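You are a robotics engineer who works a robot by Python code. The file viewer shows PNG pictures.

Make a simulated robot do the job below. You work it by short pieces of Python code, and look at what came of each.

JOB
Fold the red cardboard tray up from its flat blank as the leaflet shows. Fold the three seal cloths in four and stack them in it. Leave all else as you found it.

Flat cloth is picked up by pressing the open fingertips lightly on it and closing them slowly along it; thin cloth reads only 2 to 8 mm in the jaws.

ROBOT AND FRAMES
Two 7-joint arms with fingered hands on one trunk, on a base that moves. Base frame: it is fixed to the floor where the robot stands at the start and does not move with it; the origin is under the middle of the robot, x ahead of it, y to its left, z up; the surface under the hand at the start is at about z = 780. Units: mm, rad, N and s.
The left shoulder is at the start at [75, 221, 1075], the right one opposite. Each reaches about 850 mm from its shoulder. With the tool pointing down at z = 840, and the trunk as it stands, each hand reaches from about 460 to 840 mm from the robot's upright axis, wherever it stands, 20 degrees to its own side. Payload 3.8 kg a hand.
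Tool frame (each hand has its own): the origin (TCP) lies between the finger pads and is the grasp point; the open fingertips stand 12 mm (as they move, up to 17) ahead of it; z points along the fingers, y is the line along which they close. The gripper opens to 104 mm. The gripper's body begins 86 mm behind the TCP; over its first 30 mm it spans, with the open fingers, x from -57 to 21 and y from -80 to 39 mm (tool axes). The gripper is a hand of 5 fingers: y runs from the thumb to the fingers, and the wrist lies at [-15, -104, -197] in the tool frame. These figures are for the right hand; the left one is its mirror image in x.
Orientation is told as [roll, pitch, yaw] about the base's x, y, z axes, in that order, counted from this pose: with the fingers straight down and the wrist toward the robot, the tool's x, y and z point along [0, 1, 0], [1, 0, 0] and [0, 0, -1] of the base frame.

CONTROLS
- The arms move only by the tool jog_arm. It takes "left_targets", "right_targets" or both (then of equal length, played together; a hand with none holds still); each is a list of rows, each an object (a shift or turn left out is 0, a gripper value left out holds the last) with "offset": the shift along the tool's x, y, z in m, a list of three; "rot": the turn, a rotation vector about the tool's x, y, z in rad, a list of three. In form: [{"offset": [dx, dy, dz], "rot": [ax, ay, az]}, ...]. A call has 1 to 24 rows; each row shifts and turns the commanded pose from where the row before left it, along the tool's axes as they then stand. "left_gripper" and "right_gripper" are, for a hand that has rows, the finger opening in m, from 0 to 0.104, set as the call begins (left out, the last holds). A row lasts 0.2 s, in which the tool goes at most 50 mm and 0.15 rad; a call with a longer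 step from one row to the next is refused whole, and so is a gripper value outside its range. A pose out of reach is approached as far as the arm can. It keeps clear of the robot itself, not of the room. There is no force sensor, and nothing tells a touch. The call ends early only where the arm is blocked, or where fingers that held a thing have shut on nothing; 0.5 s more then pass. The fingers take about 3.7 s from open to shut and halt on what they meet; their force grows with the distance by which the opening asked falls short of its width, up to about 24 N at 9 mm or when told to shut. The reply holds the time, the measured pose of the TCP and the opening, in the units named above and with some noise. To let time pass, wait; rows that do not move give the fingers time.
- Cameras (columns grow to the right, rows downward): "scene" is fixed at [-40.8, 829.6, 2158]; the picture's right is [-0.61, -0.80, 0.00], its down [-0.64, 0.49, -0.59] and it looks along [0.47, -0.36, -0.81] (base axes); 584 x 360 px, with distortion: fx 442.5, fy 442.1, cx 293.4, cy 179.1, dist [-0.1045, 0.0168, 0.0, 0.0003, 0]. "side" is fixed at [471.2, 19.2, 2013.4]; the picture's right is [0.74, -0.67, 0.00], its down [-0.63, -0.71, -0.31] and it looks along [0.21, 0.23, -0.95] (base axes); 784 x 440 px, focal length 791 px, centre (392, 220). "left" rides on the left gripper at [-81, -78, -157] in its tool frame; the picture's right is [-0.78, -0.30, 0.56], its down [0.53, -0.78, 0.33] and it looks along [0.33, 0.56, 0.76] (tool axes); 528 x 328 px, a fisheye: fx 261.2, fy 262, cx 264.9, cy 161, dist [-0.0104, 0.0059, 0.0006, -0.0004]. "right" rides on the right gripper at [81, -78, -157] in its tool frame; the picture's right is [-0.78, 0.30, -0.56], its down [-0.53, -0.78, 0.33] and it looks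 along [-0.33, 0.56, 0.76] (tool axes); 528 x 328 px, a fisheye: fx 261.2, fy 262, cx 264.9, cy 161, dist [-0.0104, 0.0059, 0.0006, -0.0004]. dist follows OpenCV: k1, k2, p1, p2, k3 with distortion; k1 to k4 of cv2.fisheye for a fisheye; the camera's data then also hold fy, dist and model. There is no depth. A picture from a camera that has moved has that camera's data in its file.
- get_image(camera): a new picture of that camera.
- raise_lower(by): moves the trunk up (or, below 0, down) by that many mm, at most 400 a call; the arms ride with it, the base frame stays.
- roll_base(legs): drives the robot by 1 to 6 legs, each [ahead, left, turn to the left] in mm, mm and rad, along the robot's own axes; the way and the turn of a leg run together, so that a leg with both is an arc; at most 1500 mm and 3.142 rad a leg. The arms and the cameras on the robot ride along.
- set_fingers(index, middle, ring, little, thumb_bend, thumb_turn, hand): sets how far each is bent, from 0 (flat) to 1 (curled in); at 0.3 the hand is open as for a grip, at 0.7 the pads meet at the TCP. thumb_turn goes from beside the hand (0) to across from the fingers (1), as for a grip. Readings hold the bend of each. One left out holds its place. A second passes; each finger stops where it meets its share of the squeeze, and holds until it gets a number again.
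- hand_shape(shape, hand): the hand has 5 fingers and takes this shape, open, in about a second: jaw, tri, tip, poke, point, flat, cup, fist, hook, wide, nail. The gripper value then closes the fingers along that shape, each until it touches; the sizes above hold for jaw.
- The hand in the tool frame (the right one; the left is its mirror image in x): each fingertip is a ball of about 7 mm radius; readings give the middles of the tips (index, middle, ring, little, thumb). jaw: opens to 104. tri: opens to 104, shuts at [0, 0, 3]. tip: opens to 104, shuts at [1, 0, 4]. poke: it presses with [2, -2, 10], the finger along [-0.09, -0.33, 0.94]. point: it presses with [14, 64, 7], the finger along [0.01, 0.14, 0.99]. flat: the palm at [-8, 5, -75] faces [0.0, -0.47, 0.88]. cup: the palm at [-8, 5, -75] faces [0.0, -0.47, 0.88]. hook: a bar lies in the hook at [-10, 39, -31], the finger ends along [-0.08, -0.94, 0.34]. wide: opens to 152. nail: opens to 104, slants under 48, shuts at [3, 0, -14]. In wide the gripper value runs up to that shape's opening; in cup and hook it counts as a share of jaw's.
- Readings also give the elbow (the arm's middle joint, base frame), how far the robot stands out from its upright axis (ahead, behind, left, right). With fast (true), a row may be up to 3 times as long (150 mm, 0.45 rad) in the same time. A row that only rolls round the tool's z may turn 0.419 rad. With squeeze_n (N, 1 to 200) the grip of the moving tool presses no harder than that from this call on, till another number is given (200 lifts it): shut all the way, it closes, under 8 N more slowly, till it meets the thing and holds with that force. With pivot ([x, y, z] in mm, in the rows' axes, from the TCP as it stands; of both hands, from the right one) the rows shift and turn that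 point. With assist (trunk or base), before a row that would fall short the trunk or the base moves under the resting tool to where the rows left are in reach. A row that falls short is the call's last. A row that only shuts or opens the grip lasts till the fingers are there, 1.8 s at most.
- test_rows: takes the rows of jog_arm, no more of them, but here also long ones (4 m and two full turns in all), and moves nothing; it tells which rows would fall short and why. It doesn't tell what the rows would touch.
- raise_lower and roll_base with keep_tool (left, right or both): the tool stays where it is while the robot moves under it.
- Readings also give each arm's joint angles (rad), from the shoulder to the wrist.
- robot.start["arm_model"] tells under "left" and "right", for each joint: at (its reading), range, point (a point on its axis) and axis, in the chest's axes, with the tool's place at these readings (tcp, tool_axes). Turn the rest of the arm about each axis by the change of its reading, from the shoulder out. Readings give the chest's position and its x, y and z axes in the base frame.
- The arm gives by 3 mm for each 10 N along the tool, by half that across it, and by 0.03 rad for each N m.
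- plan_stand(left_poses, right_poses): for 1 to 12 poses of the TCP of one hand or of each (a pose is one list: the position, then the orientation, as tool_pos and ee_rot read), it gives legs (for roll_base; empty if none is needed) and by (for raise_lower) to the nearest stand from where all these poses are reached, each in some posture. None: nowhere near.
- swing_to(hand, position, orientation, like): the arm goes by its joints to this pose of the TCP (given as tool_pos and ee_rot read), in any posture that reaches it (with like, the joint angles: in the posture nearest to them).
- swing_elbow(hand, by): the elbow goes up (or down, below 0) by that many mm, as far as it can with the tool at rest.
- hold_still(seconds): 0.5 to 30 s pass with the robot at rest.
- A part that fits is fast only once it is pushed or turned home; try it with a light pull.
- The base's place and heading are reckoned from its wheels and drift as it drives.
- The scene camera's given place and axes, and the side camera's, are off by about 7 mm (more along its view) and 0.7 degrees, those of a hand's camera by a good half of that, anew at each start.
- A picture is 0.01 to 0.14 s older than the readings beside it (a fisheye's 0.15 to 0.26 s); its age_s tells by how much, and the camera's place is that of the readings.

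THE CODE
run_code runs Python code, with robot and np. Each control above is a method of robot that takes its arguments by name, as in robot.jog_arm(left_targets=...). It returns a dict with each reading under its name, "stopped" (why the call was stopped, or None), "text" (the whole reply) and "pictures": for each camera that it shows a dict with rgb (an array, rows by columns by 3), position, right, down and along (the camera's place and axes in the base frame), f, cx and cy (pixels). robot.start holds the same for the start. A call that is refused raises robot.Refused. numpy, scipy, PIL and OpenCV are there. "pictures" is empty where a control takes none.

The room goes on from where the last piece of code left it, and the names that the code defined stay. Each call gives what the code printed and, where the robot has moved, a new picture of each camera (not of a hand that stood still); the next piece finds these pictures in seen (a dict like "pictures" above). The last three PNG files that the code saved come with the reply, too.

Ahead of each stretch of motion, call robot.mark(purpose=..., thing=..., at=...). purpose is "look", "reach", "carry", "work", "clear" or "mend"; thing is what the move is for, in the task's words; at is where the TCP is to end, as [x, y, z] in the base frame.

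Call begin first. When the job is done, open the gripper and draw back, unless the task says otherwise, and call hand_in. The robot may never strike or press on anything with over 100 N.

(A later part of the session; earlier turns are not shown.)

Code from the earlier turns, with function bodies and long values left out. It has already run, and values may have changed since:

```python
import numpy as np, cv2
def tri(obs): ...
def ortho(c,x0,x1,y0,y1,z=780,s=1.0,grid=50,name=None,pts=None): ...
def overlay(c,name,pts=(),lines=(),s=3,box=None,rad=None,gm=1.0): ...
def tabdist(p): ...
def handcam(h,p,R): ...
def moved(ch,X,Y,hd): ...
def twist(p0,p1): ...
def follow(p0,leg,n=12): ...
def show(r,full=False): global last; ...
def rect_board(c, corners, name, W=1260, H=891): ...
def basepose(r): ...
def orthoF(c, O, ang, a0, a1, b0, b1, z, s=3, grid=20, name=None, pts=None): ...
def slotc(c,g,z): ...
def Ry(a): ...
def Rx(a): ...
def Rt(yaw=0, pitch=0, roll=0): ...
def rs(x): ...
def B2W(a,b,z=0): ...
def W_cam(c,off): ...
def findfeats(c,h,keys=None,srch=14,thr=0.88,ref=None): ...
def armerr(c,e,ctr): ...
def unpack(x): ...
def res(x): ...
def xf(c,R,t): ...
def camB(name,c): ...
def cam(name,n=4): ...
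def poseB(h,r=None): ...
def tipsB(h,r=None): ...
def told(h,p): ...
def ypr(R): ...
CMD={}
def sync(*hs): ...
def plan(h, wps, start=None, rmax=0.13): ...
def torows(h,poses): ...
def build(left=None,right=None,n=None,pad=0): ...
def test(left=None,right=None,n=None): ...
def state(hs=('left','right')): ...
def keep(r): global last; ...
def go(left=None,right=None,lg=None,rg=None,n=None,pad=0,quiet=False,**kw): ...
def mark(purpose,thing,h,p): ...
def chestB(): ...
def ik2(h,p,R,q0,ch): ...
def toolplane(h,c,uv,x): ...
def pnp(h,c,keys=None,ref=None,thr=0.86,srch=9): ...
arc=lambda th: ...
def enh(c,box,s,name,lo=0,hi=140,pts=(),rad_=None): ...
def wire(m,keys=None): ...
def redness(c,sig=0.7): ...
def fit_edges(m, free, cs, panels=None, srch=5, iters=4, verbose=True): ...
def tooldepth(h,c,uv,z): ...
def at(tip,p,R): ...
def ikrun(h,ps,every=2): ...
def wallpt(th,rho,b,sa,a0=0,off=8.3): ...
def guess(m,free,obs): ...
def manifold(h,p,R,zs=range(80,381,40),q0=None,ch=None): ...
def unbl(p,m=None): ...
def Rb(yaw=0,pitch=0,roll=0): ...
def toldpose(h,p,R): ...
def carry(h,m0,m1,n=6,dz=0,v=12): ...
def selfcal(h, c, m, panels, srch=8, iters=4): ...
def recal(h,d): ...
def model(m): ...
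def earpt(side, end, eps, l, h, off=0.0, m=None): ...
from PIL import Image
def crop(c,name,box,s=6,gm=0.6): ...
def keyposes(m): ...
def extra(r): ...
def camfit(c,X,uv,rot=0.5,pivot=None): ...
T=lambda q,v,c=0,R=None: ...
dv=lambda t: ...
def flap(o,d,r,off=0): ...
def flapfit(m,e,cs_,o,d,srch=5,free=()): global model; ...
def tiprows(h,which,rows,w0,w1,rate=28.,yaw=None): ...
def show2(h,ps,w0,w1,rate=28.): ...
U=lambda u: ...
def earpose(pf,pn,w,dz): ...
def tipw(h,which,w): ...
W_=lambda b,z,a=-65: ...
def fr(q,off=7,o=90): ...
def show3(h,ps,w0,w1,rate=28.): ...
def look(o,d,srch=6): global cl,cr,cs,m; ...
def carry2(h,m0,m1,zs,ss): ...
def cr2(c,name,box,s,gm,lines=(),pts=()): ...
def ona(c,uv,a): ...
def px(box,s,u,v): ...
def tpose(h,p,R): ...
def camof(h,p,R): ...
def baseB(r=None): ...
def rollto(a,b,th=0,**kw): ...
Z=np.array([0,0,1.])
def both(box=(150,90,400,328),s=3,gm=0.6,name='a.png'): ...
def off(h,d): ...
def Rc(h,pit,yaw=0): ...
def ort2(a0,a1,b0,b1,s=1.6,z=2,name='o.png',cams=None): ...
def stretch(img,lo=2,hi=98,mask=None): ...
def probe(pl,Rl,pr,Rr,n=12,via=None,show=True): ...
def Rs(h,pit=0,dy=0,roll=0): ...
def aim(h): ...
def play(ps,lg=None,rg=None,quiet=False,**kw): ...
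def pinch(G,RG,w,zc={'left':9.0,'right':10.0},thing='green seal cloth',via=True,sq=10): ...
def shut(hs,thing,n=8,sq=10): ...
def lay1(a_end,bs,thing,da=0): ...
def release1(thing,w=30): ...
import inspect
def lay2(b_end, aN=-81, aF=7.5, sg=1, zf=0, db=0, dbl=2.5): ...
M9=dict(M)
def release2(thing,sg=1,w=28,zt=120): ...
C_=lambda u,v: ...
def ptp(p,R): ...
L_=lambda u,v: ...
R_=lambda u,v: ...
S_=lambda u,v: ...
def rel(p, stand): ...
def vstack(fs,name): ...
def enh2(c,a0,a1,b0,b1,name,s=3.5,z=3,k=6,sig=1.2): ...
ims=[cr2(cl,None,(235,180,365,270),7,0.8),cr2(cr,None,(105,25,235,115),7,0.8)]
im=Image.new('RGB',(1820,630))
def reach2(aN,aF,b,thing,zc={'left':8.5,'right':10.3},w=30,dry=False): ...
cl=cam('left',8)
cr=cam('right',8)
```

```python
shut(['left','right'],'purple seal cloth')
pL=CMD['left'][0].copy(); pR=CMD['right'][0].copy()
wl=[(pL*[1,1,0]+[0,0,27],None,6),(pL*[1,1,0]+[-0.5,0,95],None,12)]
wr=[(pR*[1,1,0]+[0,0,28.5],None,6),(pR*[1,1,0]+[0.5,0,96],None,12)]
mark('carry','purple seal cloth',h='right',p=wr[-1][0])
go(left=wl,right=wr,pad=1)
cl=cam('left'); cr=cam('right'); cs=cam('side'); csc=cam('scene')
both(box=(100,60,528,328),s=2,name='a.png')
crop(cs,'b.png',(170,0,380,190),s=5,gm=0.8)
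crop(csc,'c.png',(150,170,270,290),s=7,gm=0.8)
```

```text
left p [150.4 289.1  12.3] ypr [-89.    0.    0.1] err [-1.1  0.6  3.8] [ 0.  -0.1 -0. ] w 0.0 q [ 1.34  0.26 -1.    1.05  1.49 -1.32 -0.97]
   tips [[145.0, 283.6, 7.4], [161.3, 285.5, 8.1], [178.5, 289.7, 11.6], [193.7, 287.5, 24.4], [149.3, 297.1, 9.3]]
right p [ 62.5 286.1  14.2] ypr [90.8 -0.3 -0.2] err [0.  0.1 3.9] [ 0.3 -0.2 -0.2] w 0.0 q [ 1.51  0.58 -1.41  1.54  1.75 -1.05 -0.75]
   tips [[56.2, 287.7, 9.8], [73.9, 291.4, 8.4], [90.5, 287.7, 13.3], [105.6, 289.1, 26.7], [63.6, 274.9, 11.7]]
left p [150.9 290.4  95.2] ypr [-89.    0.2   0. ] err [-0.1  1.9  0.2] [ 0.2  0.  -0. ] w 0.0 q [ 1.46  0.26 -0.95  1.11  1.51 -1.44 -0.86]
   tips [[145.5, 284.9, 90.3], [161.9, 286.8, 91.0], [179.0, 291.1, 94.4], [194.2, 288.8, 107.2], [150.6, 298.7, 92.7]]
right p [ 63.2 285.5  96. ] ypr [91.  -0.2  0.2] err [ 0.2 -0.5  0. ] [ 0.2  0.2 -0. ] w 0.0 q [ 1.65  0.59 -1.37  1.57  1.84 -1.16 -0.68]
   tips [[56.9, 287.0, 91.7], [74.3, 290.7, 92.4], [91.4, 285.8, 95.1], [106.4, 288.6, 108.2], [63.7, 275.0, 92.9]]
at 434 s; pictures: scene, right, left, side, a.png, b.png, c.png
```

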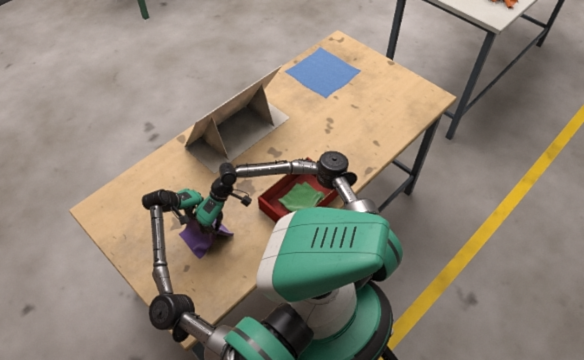

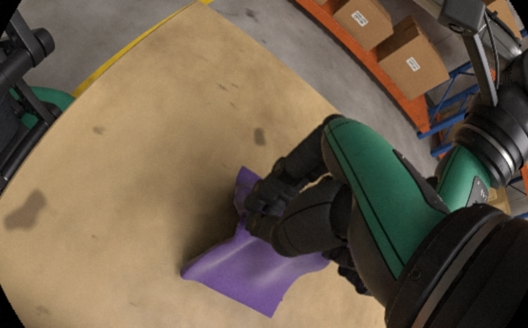

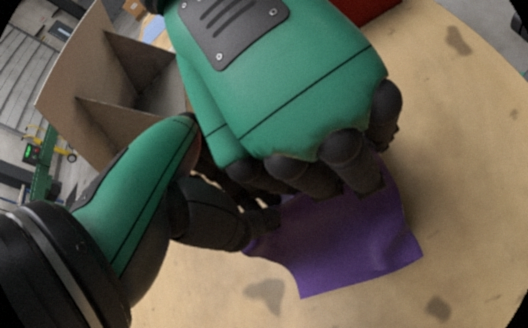

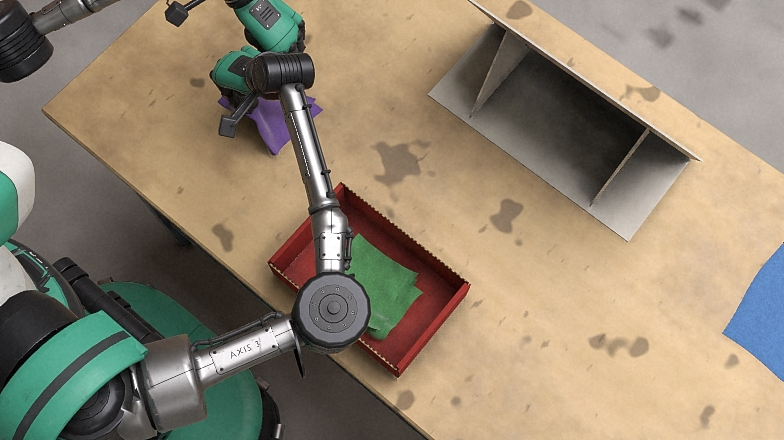

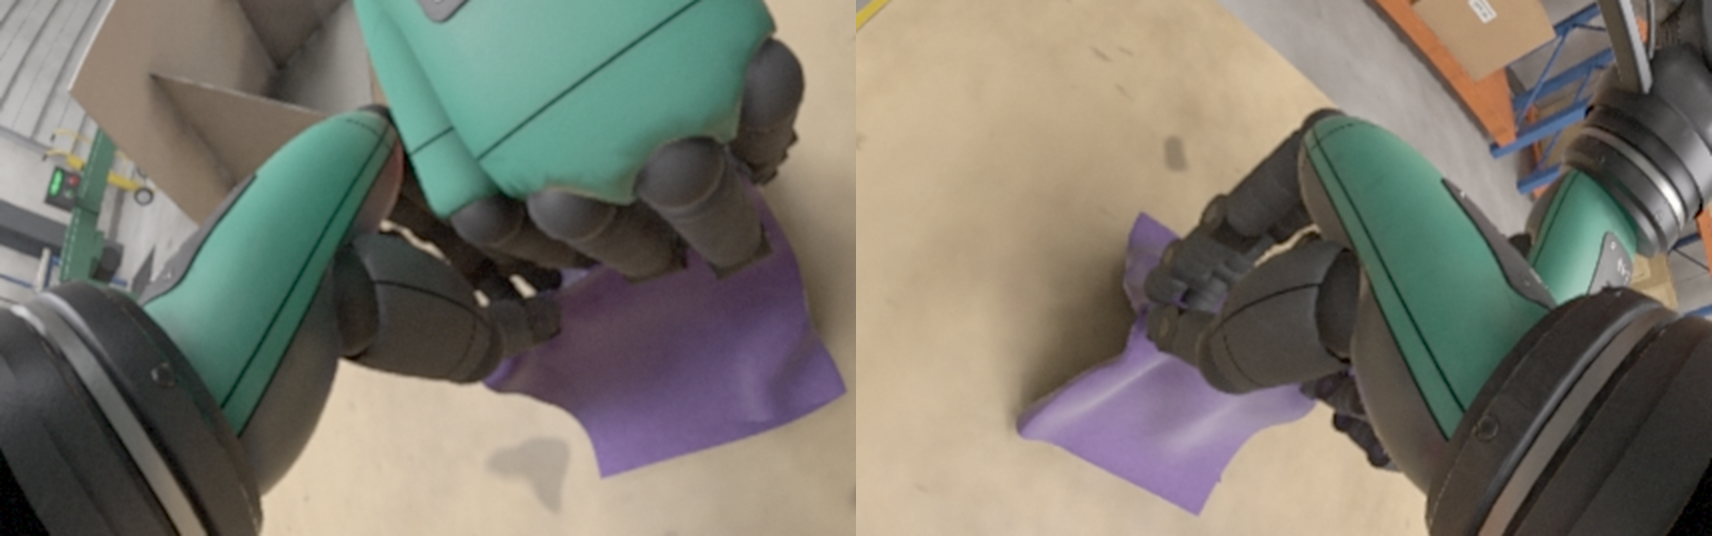

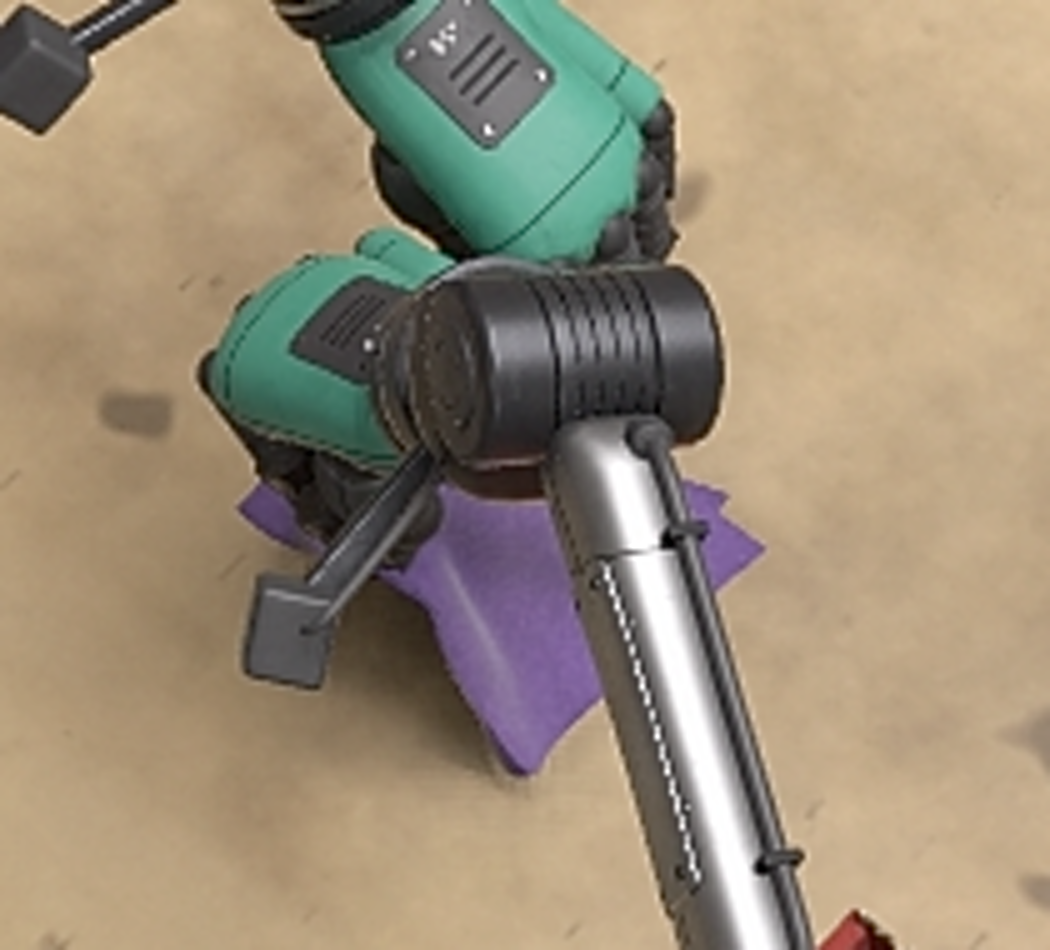

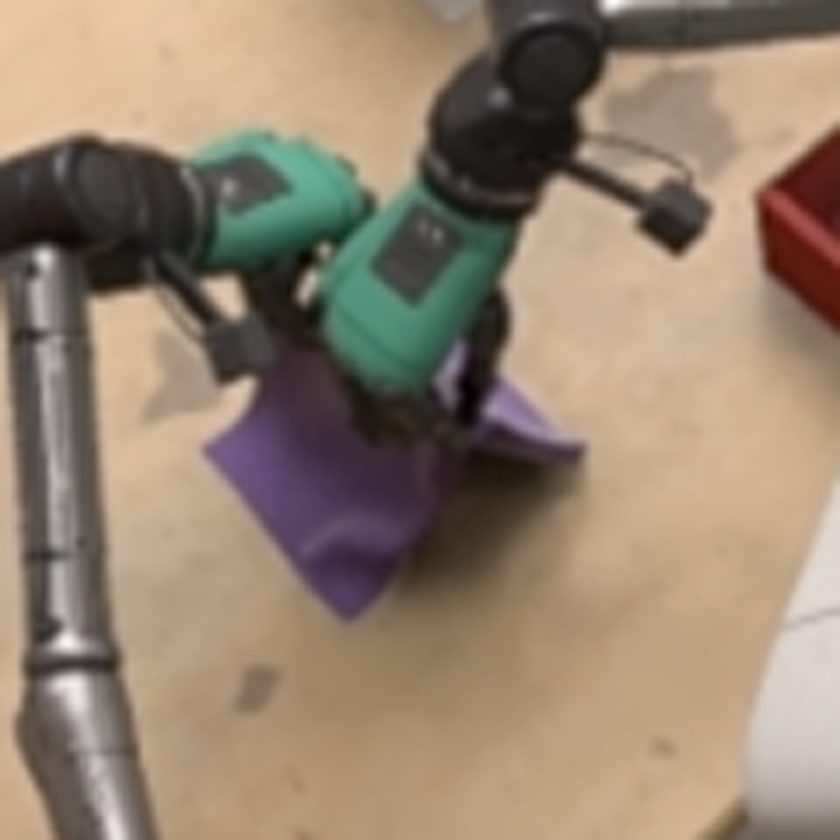

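```python
def drape(b_end,sg,aN=-80.5,aF=7.5,z_end=46,dbl=2.5):
    # sg=-1: moving toward -b over the left rim
    pts=[(-150,152,0,16,20),(-100,128,2,13,20),(-62,108,5,11,20),(-28,82,8,10,15),(-8,60,11,8,8),(0,z_end,12,6,0)]
    wp={'left':[],'right':[]}
    for d,z,p,v,c in pts:
        b=b_end+sg*d
        for h,a,db,R in(('left',aF,dbl,Rt(-89,-p*sg,0)),('right',aN,0,Rt(91,p*sg,0))):
            wp[h].append((np.array([a,b+db,z]),R,v,c) if c else (np.array([a,b+db,z]),R,v))
    return wp
def relwp(wp,stand): return {h:[(rel(w[0],stand),)+tuple(w[1:]) for w in wp[h]] for h in wp}
for st in ((-581,135),(-564,135),(-581,100)):
    wp=relwp(drape(-95,-1),st); wp={h:[(w[0],w[1],30) for w in wp[h]] for h in wp}
    print(st); test(**wp)
```

```text
(-581, 135)
10 rows: left hand would fall short: row 9, 10 (row 9: joint 2 at its end (1 is at the shoulder); short by 9.0 mm and 0.017 rad; the last pose is in reach with the trunk moved by -100.0 mm; with assist the robot looks for a place from which the rows are in reach)
left fingertips at the last pose, as now bent (base frame): [[786.0, 393.0, 820.0], [802.0, 397.0, 821.0], [818.0, 403.0, 826.0], [834.0, 402.0, 838.0], [789.0, 406.0, 825.0]]
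right fingertips at the last pose, as now bent (base frame): [[706.0, 385.0, 825.0], [722.0, 390.0, 825.0], [740.0, 389.0, 827.0], [754.0, 391.0, 840.0], [715.0, 374.0, 
(-564, 135)
10 rows: left hand would fall short: row 10 (row 10: joint 2 at its end (1 is at the shoulder); short by 15.0 mm and 0.017 rad; the last pose is in reach with the trunk moved by -50.0 mm; with assist the robot looks for a place from which the rows are in reach)
left fingertips at the last pose, as now bent (base frame): [[769.0, 390.0, 820.0], [786.0, 394.0, 822.0], [802.0, 400.0, 826.0], [817.0, 399.0, 838.0], [772.0, 403.0, 825.0]]
right fingertips at the last pose, as now bent (base frame): [[689.0, 382.0, 825.0], [705.0, 387.0, 825.0], [723.0, 386.0, 827.0], [738.0, 388.0, 841.0], [698.0, 371.0, 82
(-581, 100)
9 rows: every row is in reach
left fingertips at the last pose, as now bent (base frame): [[779.0, 427.0, 820.0], [796.0, 431.0, 822.0], [812.0, 438.0, 826.0], [827.0, 436.0, 838.0], [782.0, 441.0, 825.0]]
right fingertips at the last pose, as now bent (base frame): [[699.0, 419.0, 825.0], [715.0, 424.0, 825.0], [733.0, 423.0, 827.0], [748.0, 425.0, 841.0], [708.0, 409.0, 823.0]]
at 434 s; pictures: scene, side
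```

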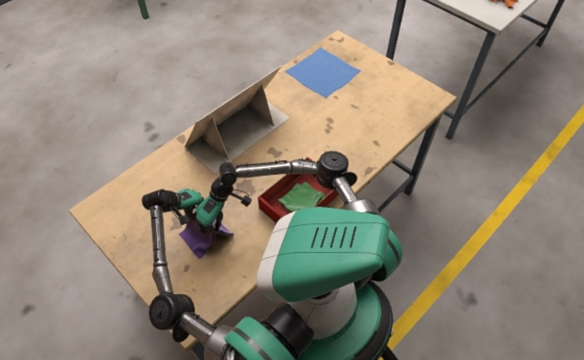

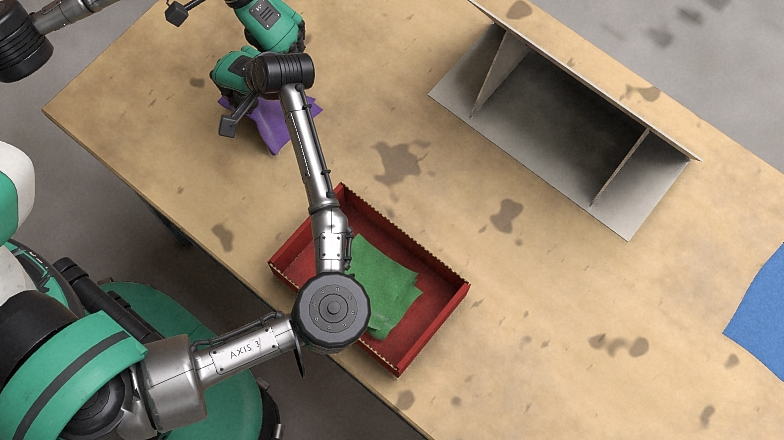

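```python
ST=(-567,78)
wp=relwp(drape(-95,-1),ST); wp={h:[(w[0],w[1],30) for w in wp[h]] for h in wp}
test(**wp)
bb=baseB(); d=np.array([ST[0]-bb[0],ST[1]-bb[1],0]); print(bb,d)
tR=np.array([-80.5,100,156])-d; sh=tR-CMD['right'][0]; print('shift',sh)
wl=[(off('left',[0,0,34]),None,12,14),(off('left',sh),None,13)]; wr=[(off('right',[0,0,34]),None,12,14),(off('right',sh),None,13)]
mark('carry','purple seal cloth',h='right',p=np.array([-80.5,100,156]))
go(left=wl,right=wr,pad=1)
cl=cam('left'); cr=cam('right'); cs=cam('side'); csc=cam('scene')
both(box=(100,60,528,328),s=2,name='a.png')
crop(csc,'c.png',(150,160,270,290),s=7,gm=0.8)
```

```text
9 rows: every row is in reach
left fingertips at the last pose, as now bent (base frame): [[761.0, 446.0, 820.0], [778.0, 450.0, 821.0], [794.0, 457.0, 826.0], [809.0, 455.0, 838.0], [765.0, 459.0, 825.0]]
right fingertips at the last pose, as now bent (base frame): [[681.0, 438.0, 825.0], [697.0, 443.0, 825.0], [715.0, 442.0, 827.0], [730.0, 444.0, 841.0], [690.0, 428.0, 823.0]]
[-4.63818631e+02  2.97145482e+02  1.15005061e-02] [-103.18136941 -219.14548241    0.        ]
shift [-40.31863059  33.14548241  60.        ]
left p [109.8 323.2 154.9] ypr [-89.    0.3   0. ] err [-0.9  1.6 -0.1] [ 0.3  0.  -0. ] w 0.0 q [ 1.48  0.43 -0.9   1.39  1.59 -1.54 -0.71]
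   tips [[104.4, 317.7, 150.0], [120.7, 319.6, 150.7], [137.9, 323.9, 154.1], [153.1, 321.6, 166.9], [109.4, 331.5, 152.4]]
right p [ 22.5 318.2 155.9] ypr [90.9 -0.2  0.1] err [-0.2 -0.9 -0.1] [ 0.2  0.1 -0.1] w 0.0 q [ 1.75  0.56 -1.34  1.7   1.84 -1.19 -0.48]
   tips [[16.1, 319.8, 151.6], [33.6, 323.4, 152.3], [50.7, 318.5, 155.0], [65.7, 321.3, 168.2], [22.9, 307.8, 152.8]]
at 438 s; pictures: scene, right, left, side, a.png, c.png
```

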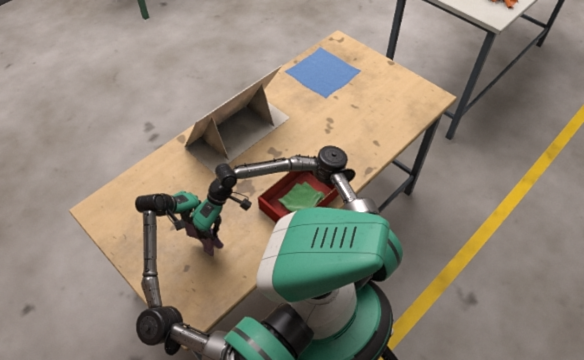

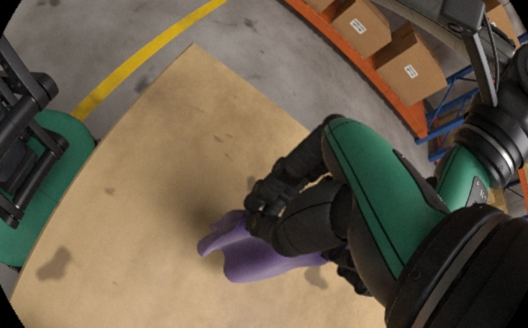

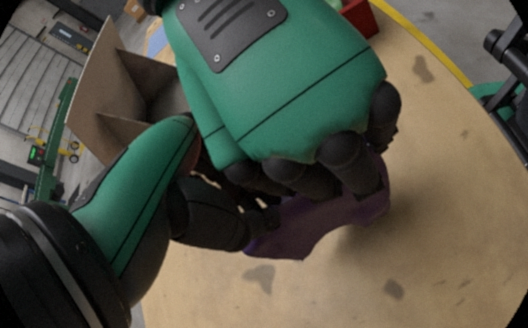

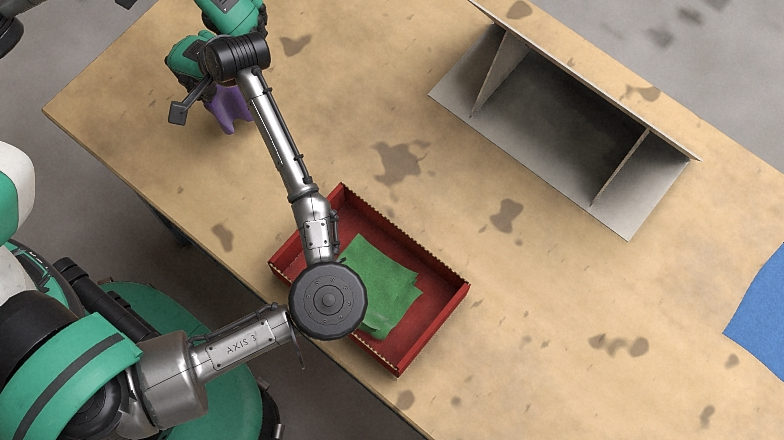

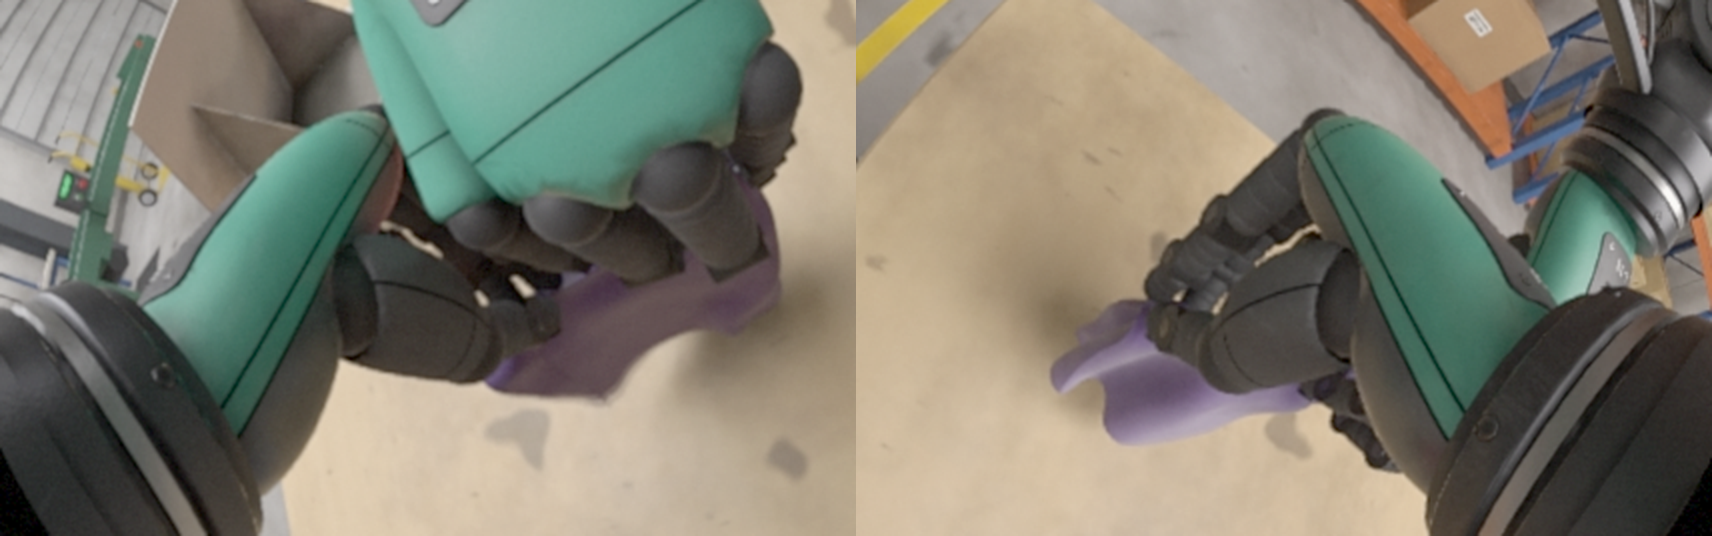

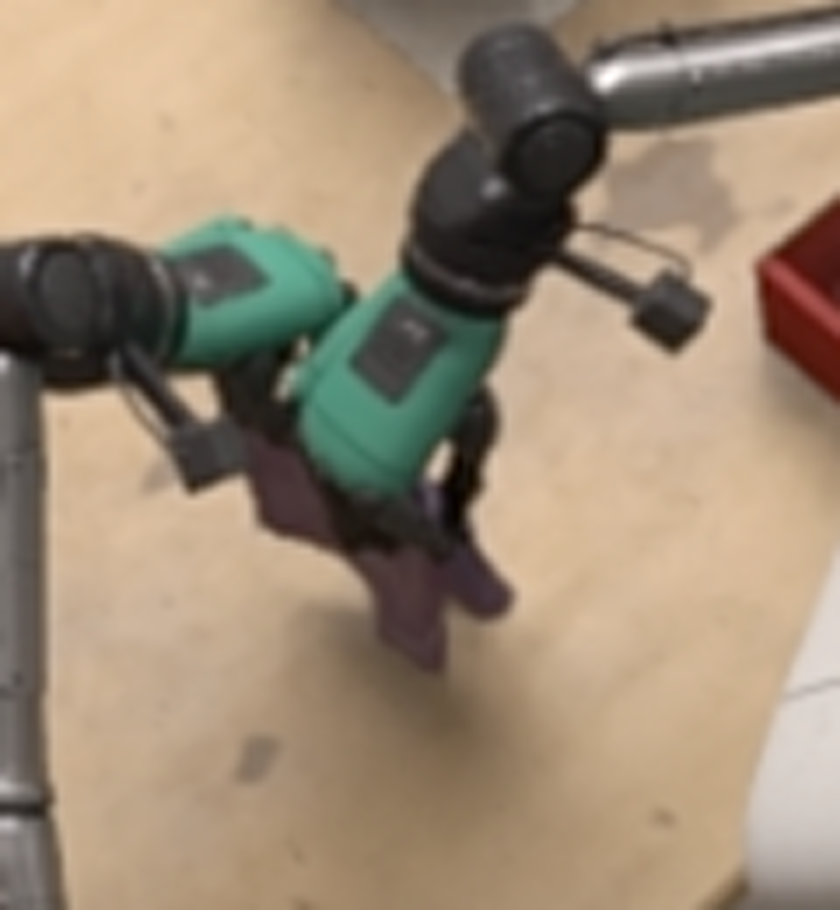

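```python
mark('carry','purple seal cloth',h='right',p=np.array([-80.5,100,156]))
rollto(ST[0],ST[1]+4,0)
state()
cl=cam('left'); cr=cam('right'); cs=cam('side'); csc=cam('scene')
overlay(cl,'a.png',lines=wire(M9),s=3,gm=0.7,box=(180,40,500,328))
overlay(cr,'b.png',lines=wire(M9),s=3,gm=0.7,box=(60,100,380,328))
crop(cs,'c.png',(200,90,500,400),s=3,gm=0.8)
try: eR=pnp('right',cr,keys=['st1','st2','st3','st4','st8'],srch=12)
except Exception as e: print(e)
try: eL=pnp('left',cl,keys=['st1','st2','st3','st4','st8'],srch=12)
except Exception as e: print(e)
```

```text
leg [-1.04417e+02 -2.14550e+02 -1.20000e-02] now [-5.70614e+02  7.97530e+01 -1.10000e-02] None []
left p [  6.4  96.7 155.5] ypr [-89.9   0.3   0.1] err [0. 0. 0.] [0. 0. 0.] w 0.0 q [ 1.48  0.43 -0.9   1.39  1.59 -1.54 -0.71]
   tips [[0.9, 91.3, 150.6], [17.3, 92.9, 151.3], [34.5, 96.9, 154.8], [49.7, 94.4, 167.6], [6.2, 105.0, 153.0]]
right p [-80.7  93.1 156.1] ypr [90.1 -0.2  0.1] err [0. 0. 0.] [0. 0. 0.] w 0.0 q [ 1.75  0.56 -1.34  1.7   1.84 -1.19 -0.48]
   tips [[-87.1, 94.7, 151.8], [-69.6, 98.1, 152.5], [-52.5, 92.9, 155.2], [-37.5, 95.5, 168.4], [-80.4, 82.6, 153.0]]
right ['st8'] shift [1.2 0.1 0.3] turn [ 0.01 -0.02 -0.03] cost 0.1
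need at least one array to concatenate
at 441 s; pictures: scene, right, left, side, a.png, b.png, c.png
```

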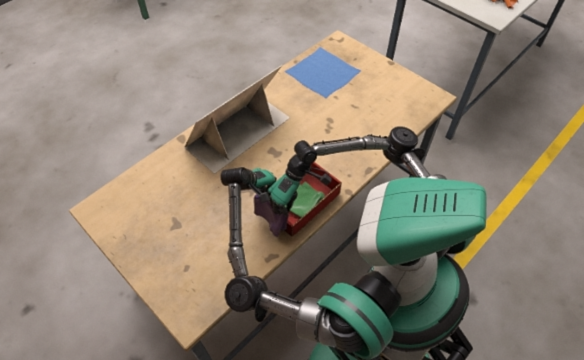

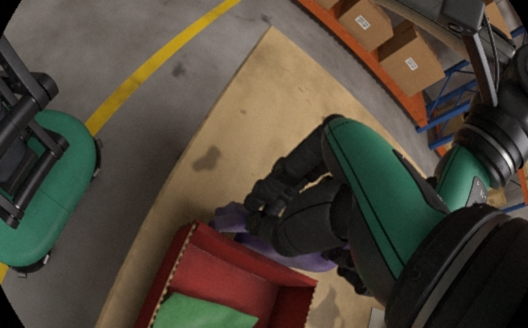

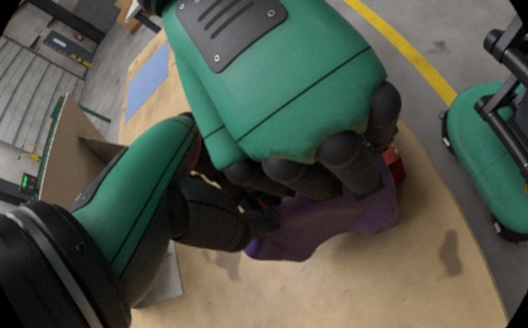

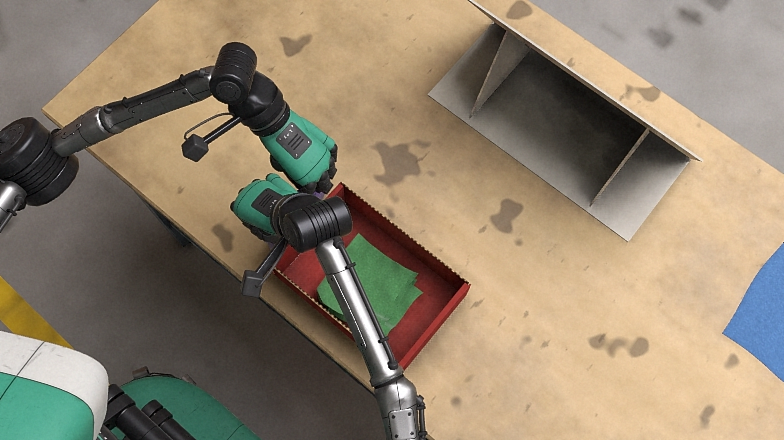

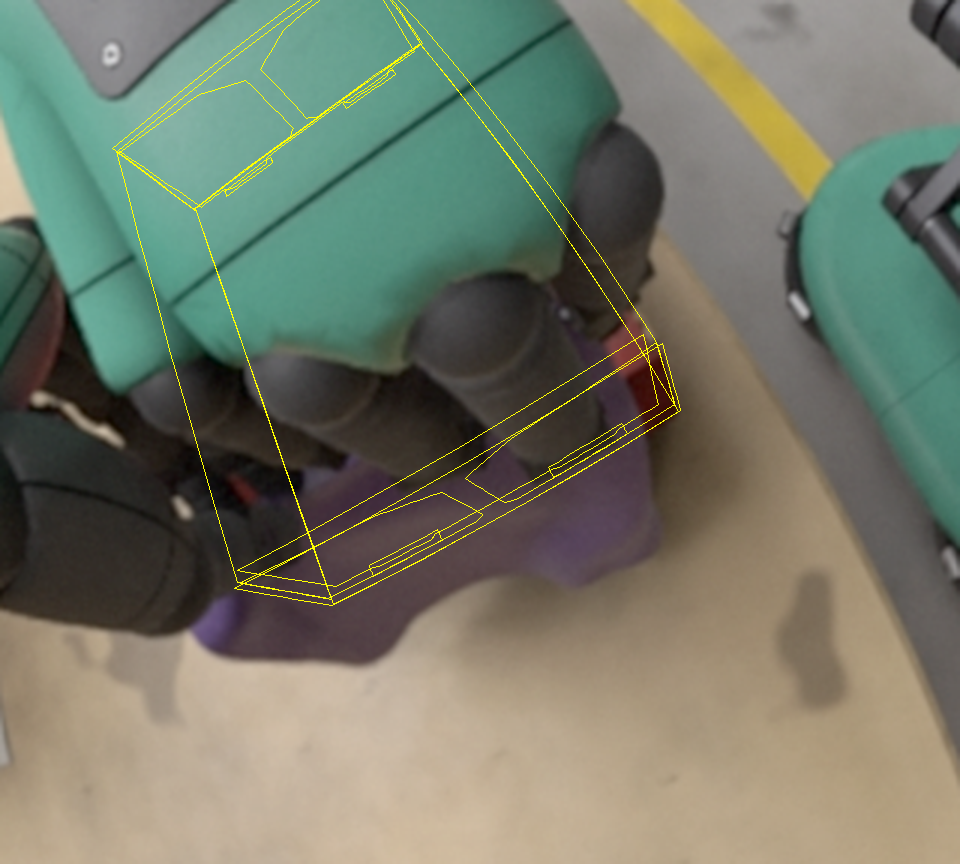

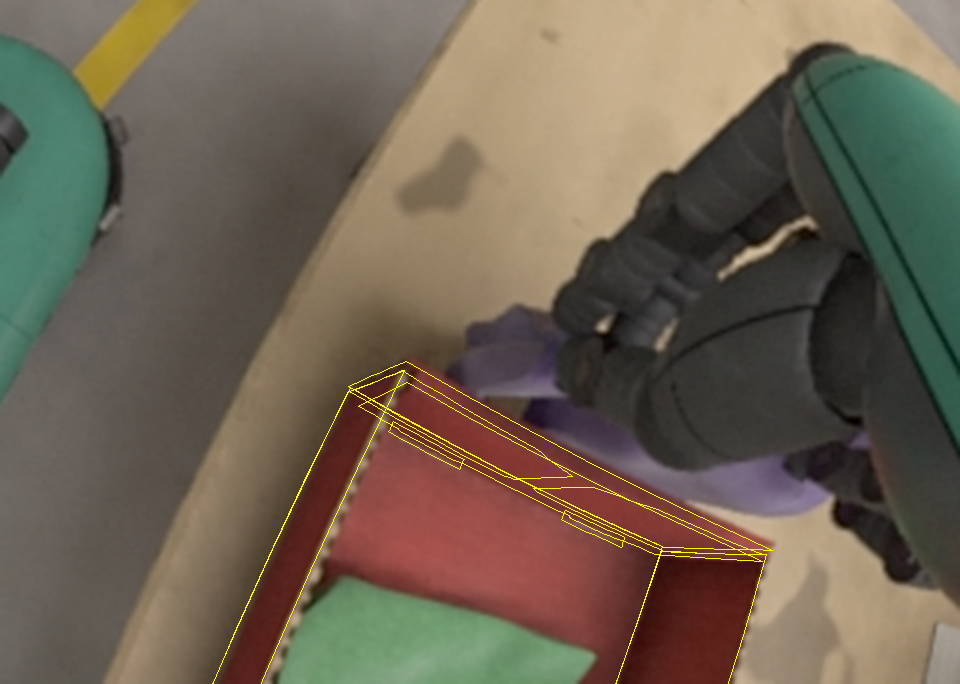

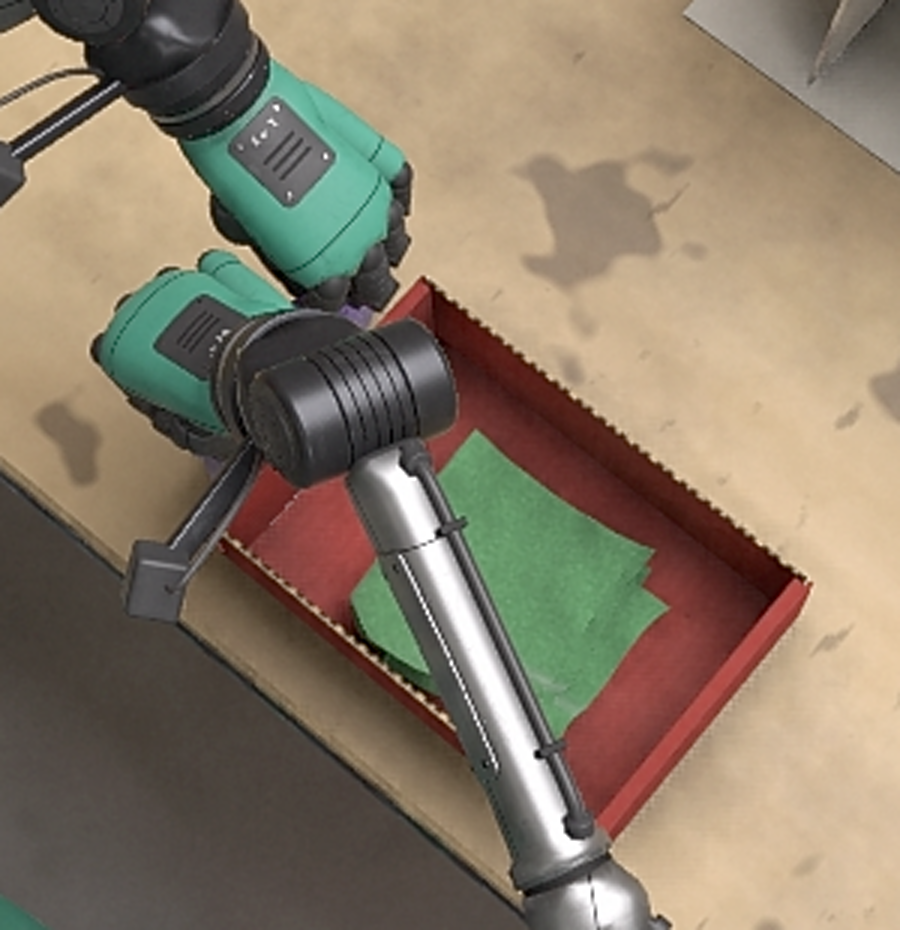

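```python
wp=drape(-95,-1,aN=-81,aF=6.8,dbl=4)
test(**wp)
w1={h:[wp[h][0],wp[h][1][:3]] for h in wp}
mark('carry','purple seal cloth',h='right',p=wp['right'][-1][0])
go(**w1,pad=1)
cl=cam('left'); cr=cam('right'); cs=cam('side'); csc=cam('scene')
overlay(cl,'a.png',lines=wire(M9)[:1],s=3,gm=0.7,box=(180,100,500,328))
crop(csc,'b.png',(235,140,355,250),s=7,gm=0.8)
crop(cs,'c.png',(200,90,500,400),s=3,gm=0.8)
```

```text
22 rows: every row is in reach
left fingertips at the last pose, as now bent (base frame): [[697.0, 206.0, 820.0], [714.0, 210.0, 821.0], [730.0, 216.0, 826.0], [746.0, 215.0, 837.0], [701.0, 219.0, 825.0]]
right fingertips at the last pose, as now bent (base frame): [[617.0, 199.0, 825.0], [634.0, 204.0, 825.0], [651.0, 203.0, 828.0], [666.0, 205.0, 841.0], [626.0, 189.0, 824.0]]
left p [  6.8   9.5 127.8] ypr [-89.1   1.8   0.3] err [-0.   0.5 -0.2] [-0.2 -0.3 -0.1] w 0.0 q [ 1.49  0.22 -0.99  1.26  1.47 -1.44 -0.64]
   tips [[1.4, 4.2, 122.7], [17.7, 6.0, 123.5], [34.8, 10.2, 127.1], [50.0, 7.5, 139.9], [6.4, 17.9, 125.6]]
right p [-81.    5.9 127.6] ypr [91.2 -2.1  0.1] err [-0.   0.9 -0.4] [0.1 0.1 0.2] w 0.0 q [ 1.64  0.82 -1.3   1.8   1.92 -1.2  -0.69]
   tips [[-87.4, 7.5, 123.3], [-70.0, 11.2, 124.2], [-52.8, 6.3, 126.7], [-37.9, 8.7, 139.9], [-80.5, -4.5, 124.2]]
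at 443 s; pictures: scene, right, left, side, a.png, b.png, c.png
```

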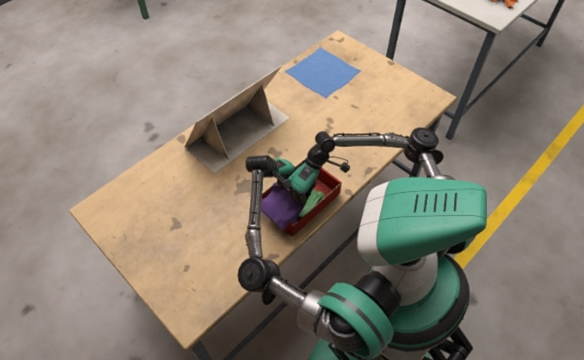

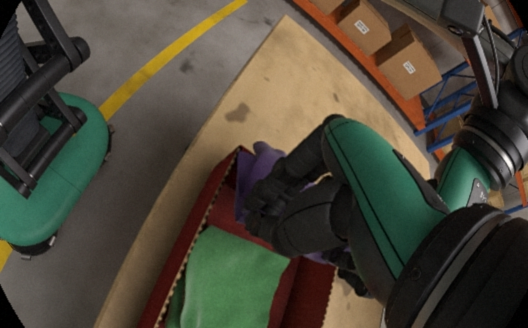

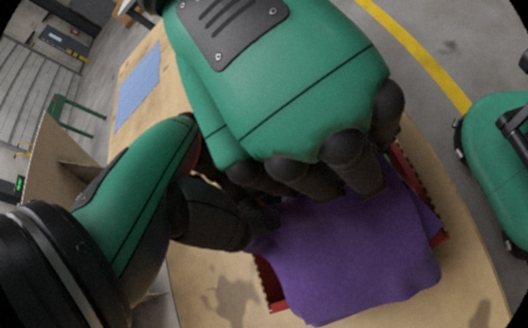

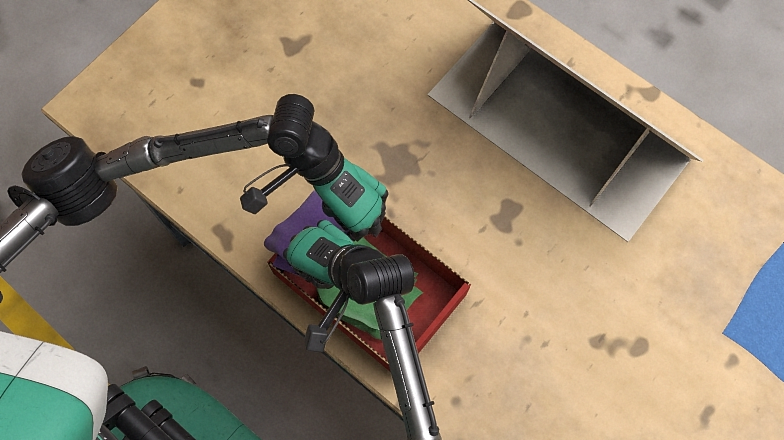

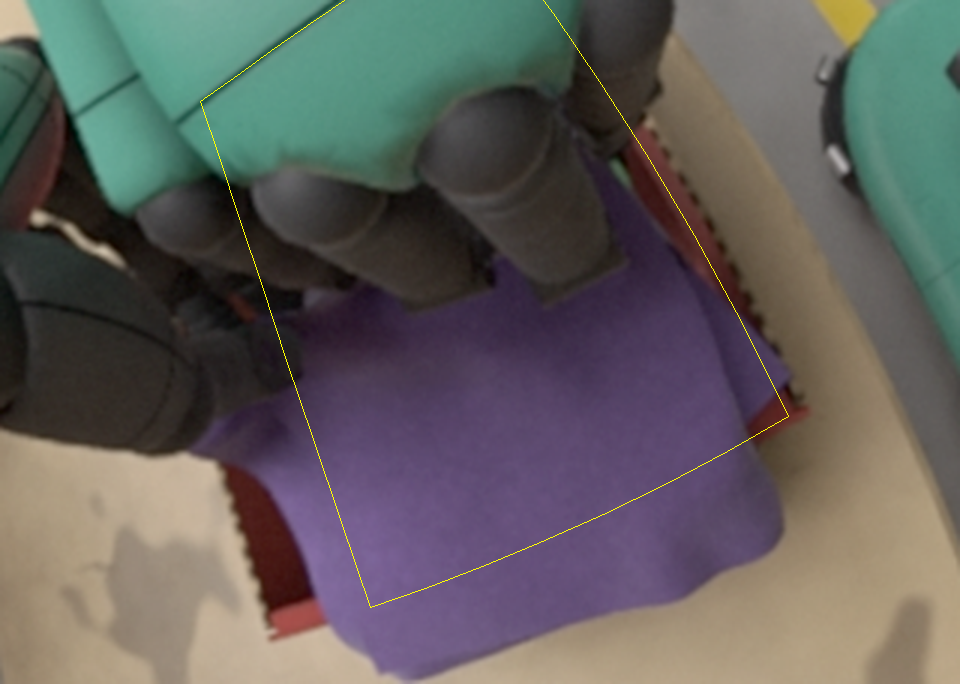

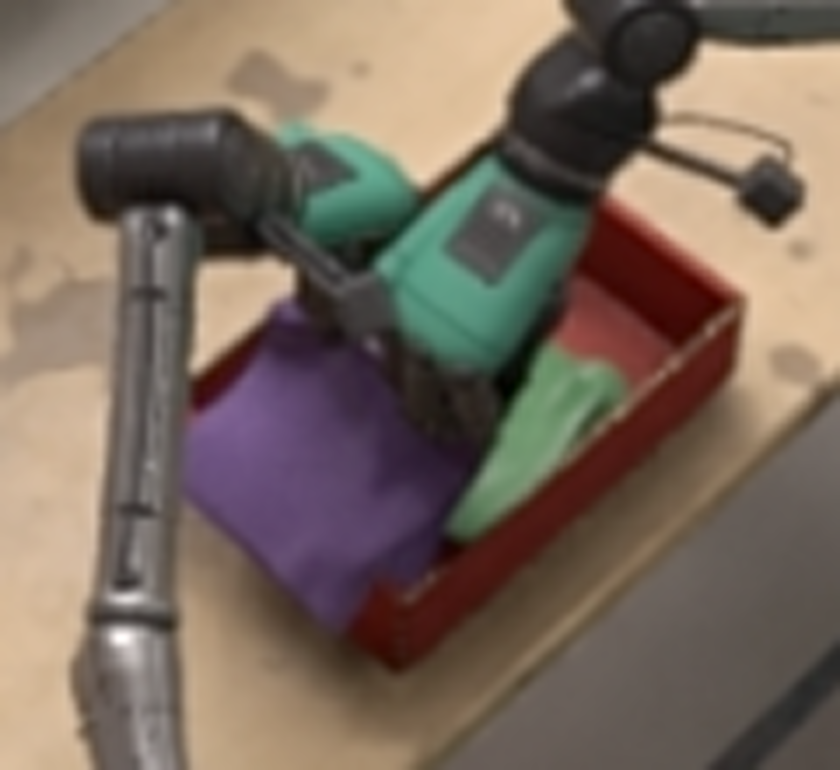

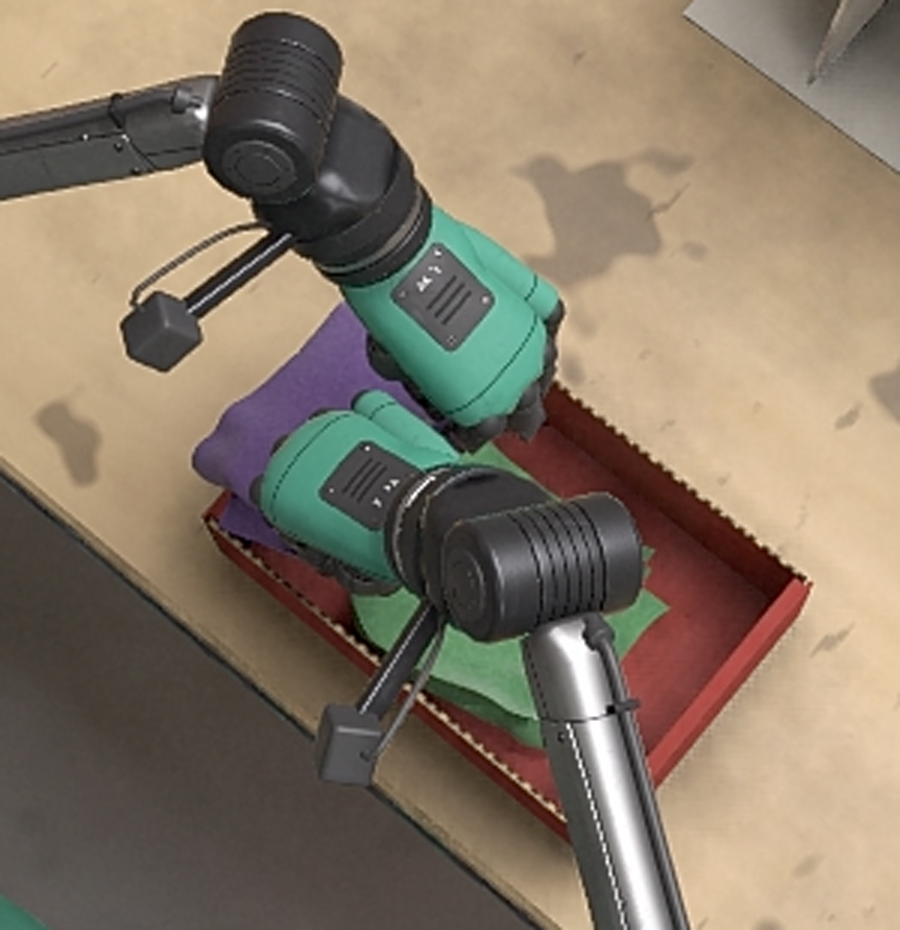

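```python
print(tri([(cl,px((180,100,500,328),3,790,378)),(cs,px((200,90,500,400),3,222,528))]))
cl=cam('left',8); cr=cam('right',8); cs=cam('side',8)
crop(cl,'a.png',(360,140,470,310),s=6,gm=0.55)
crop(cr,'b.png',(200,120,320,260),s=7,gm=0.55)
crop(cs,'c.png',(250,200,340,300),s=9,gm=0.6)
```

```text
(array([-100.91617874,   75.91853946,   69.73162603]), [0.5179855315679799, 0.3420318355348123])
at 443 s; pictures: a.png, b.png, c.png
```

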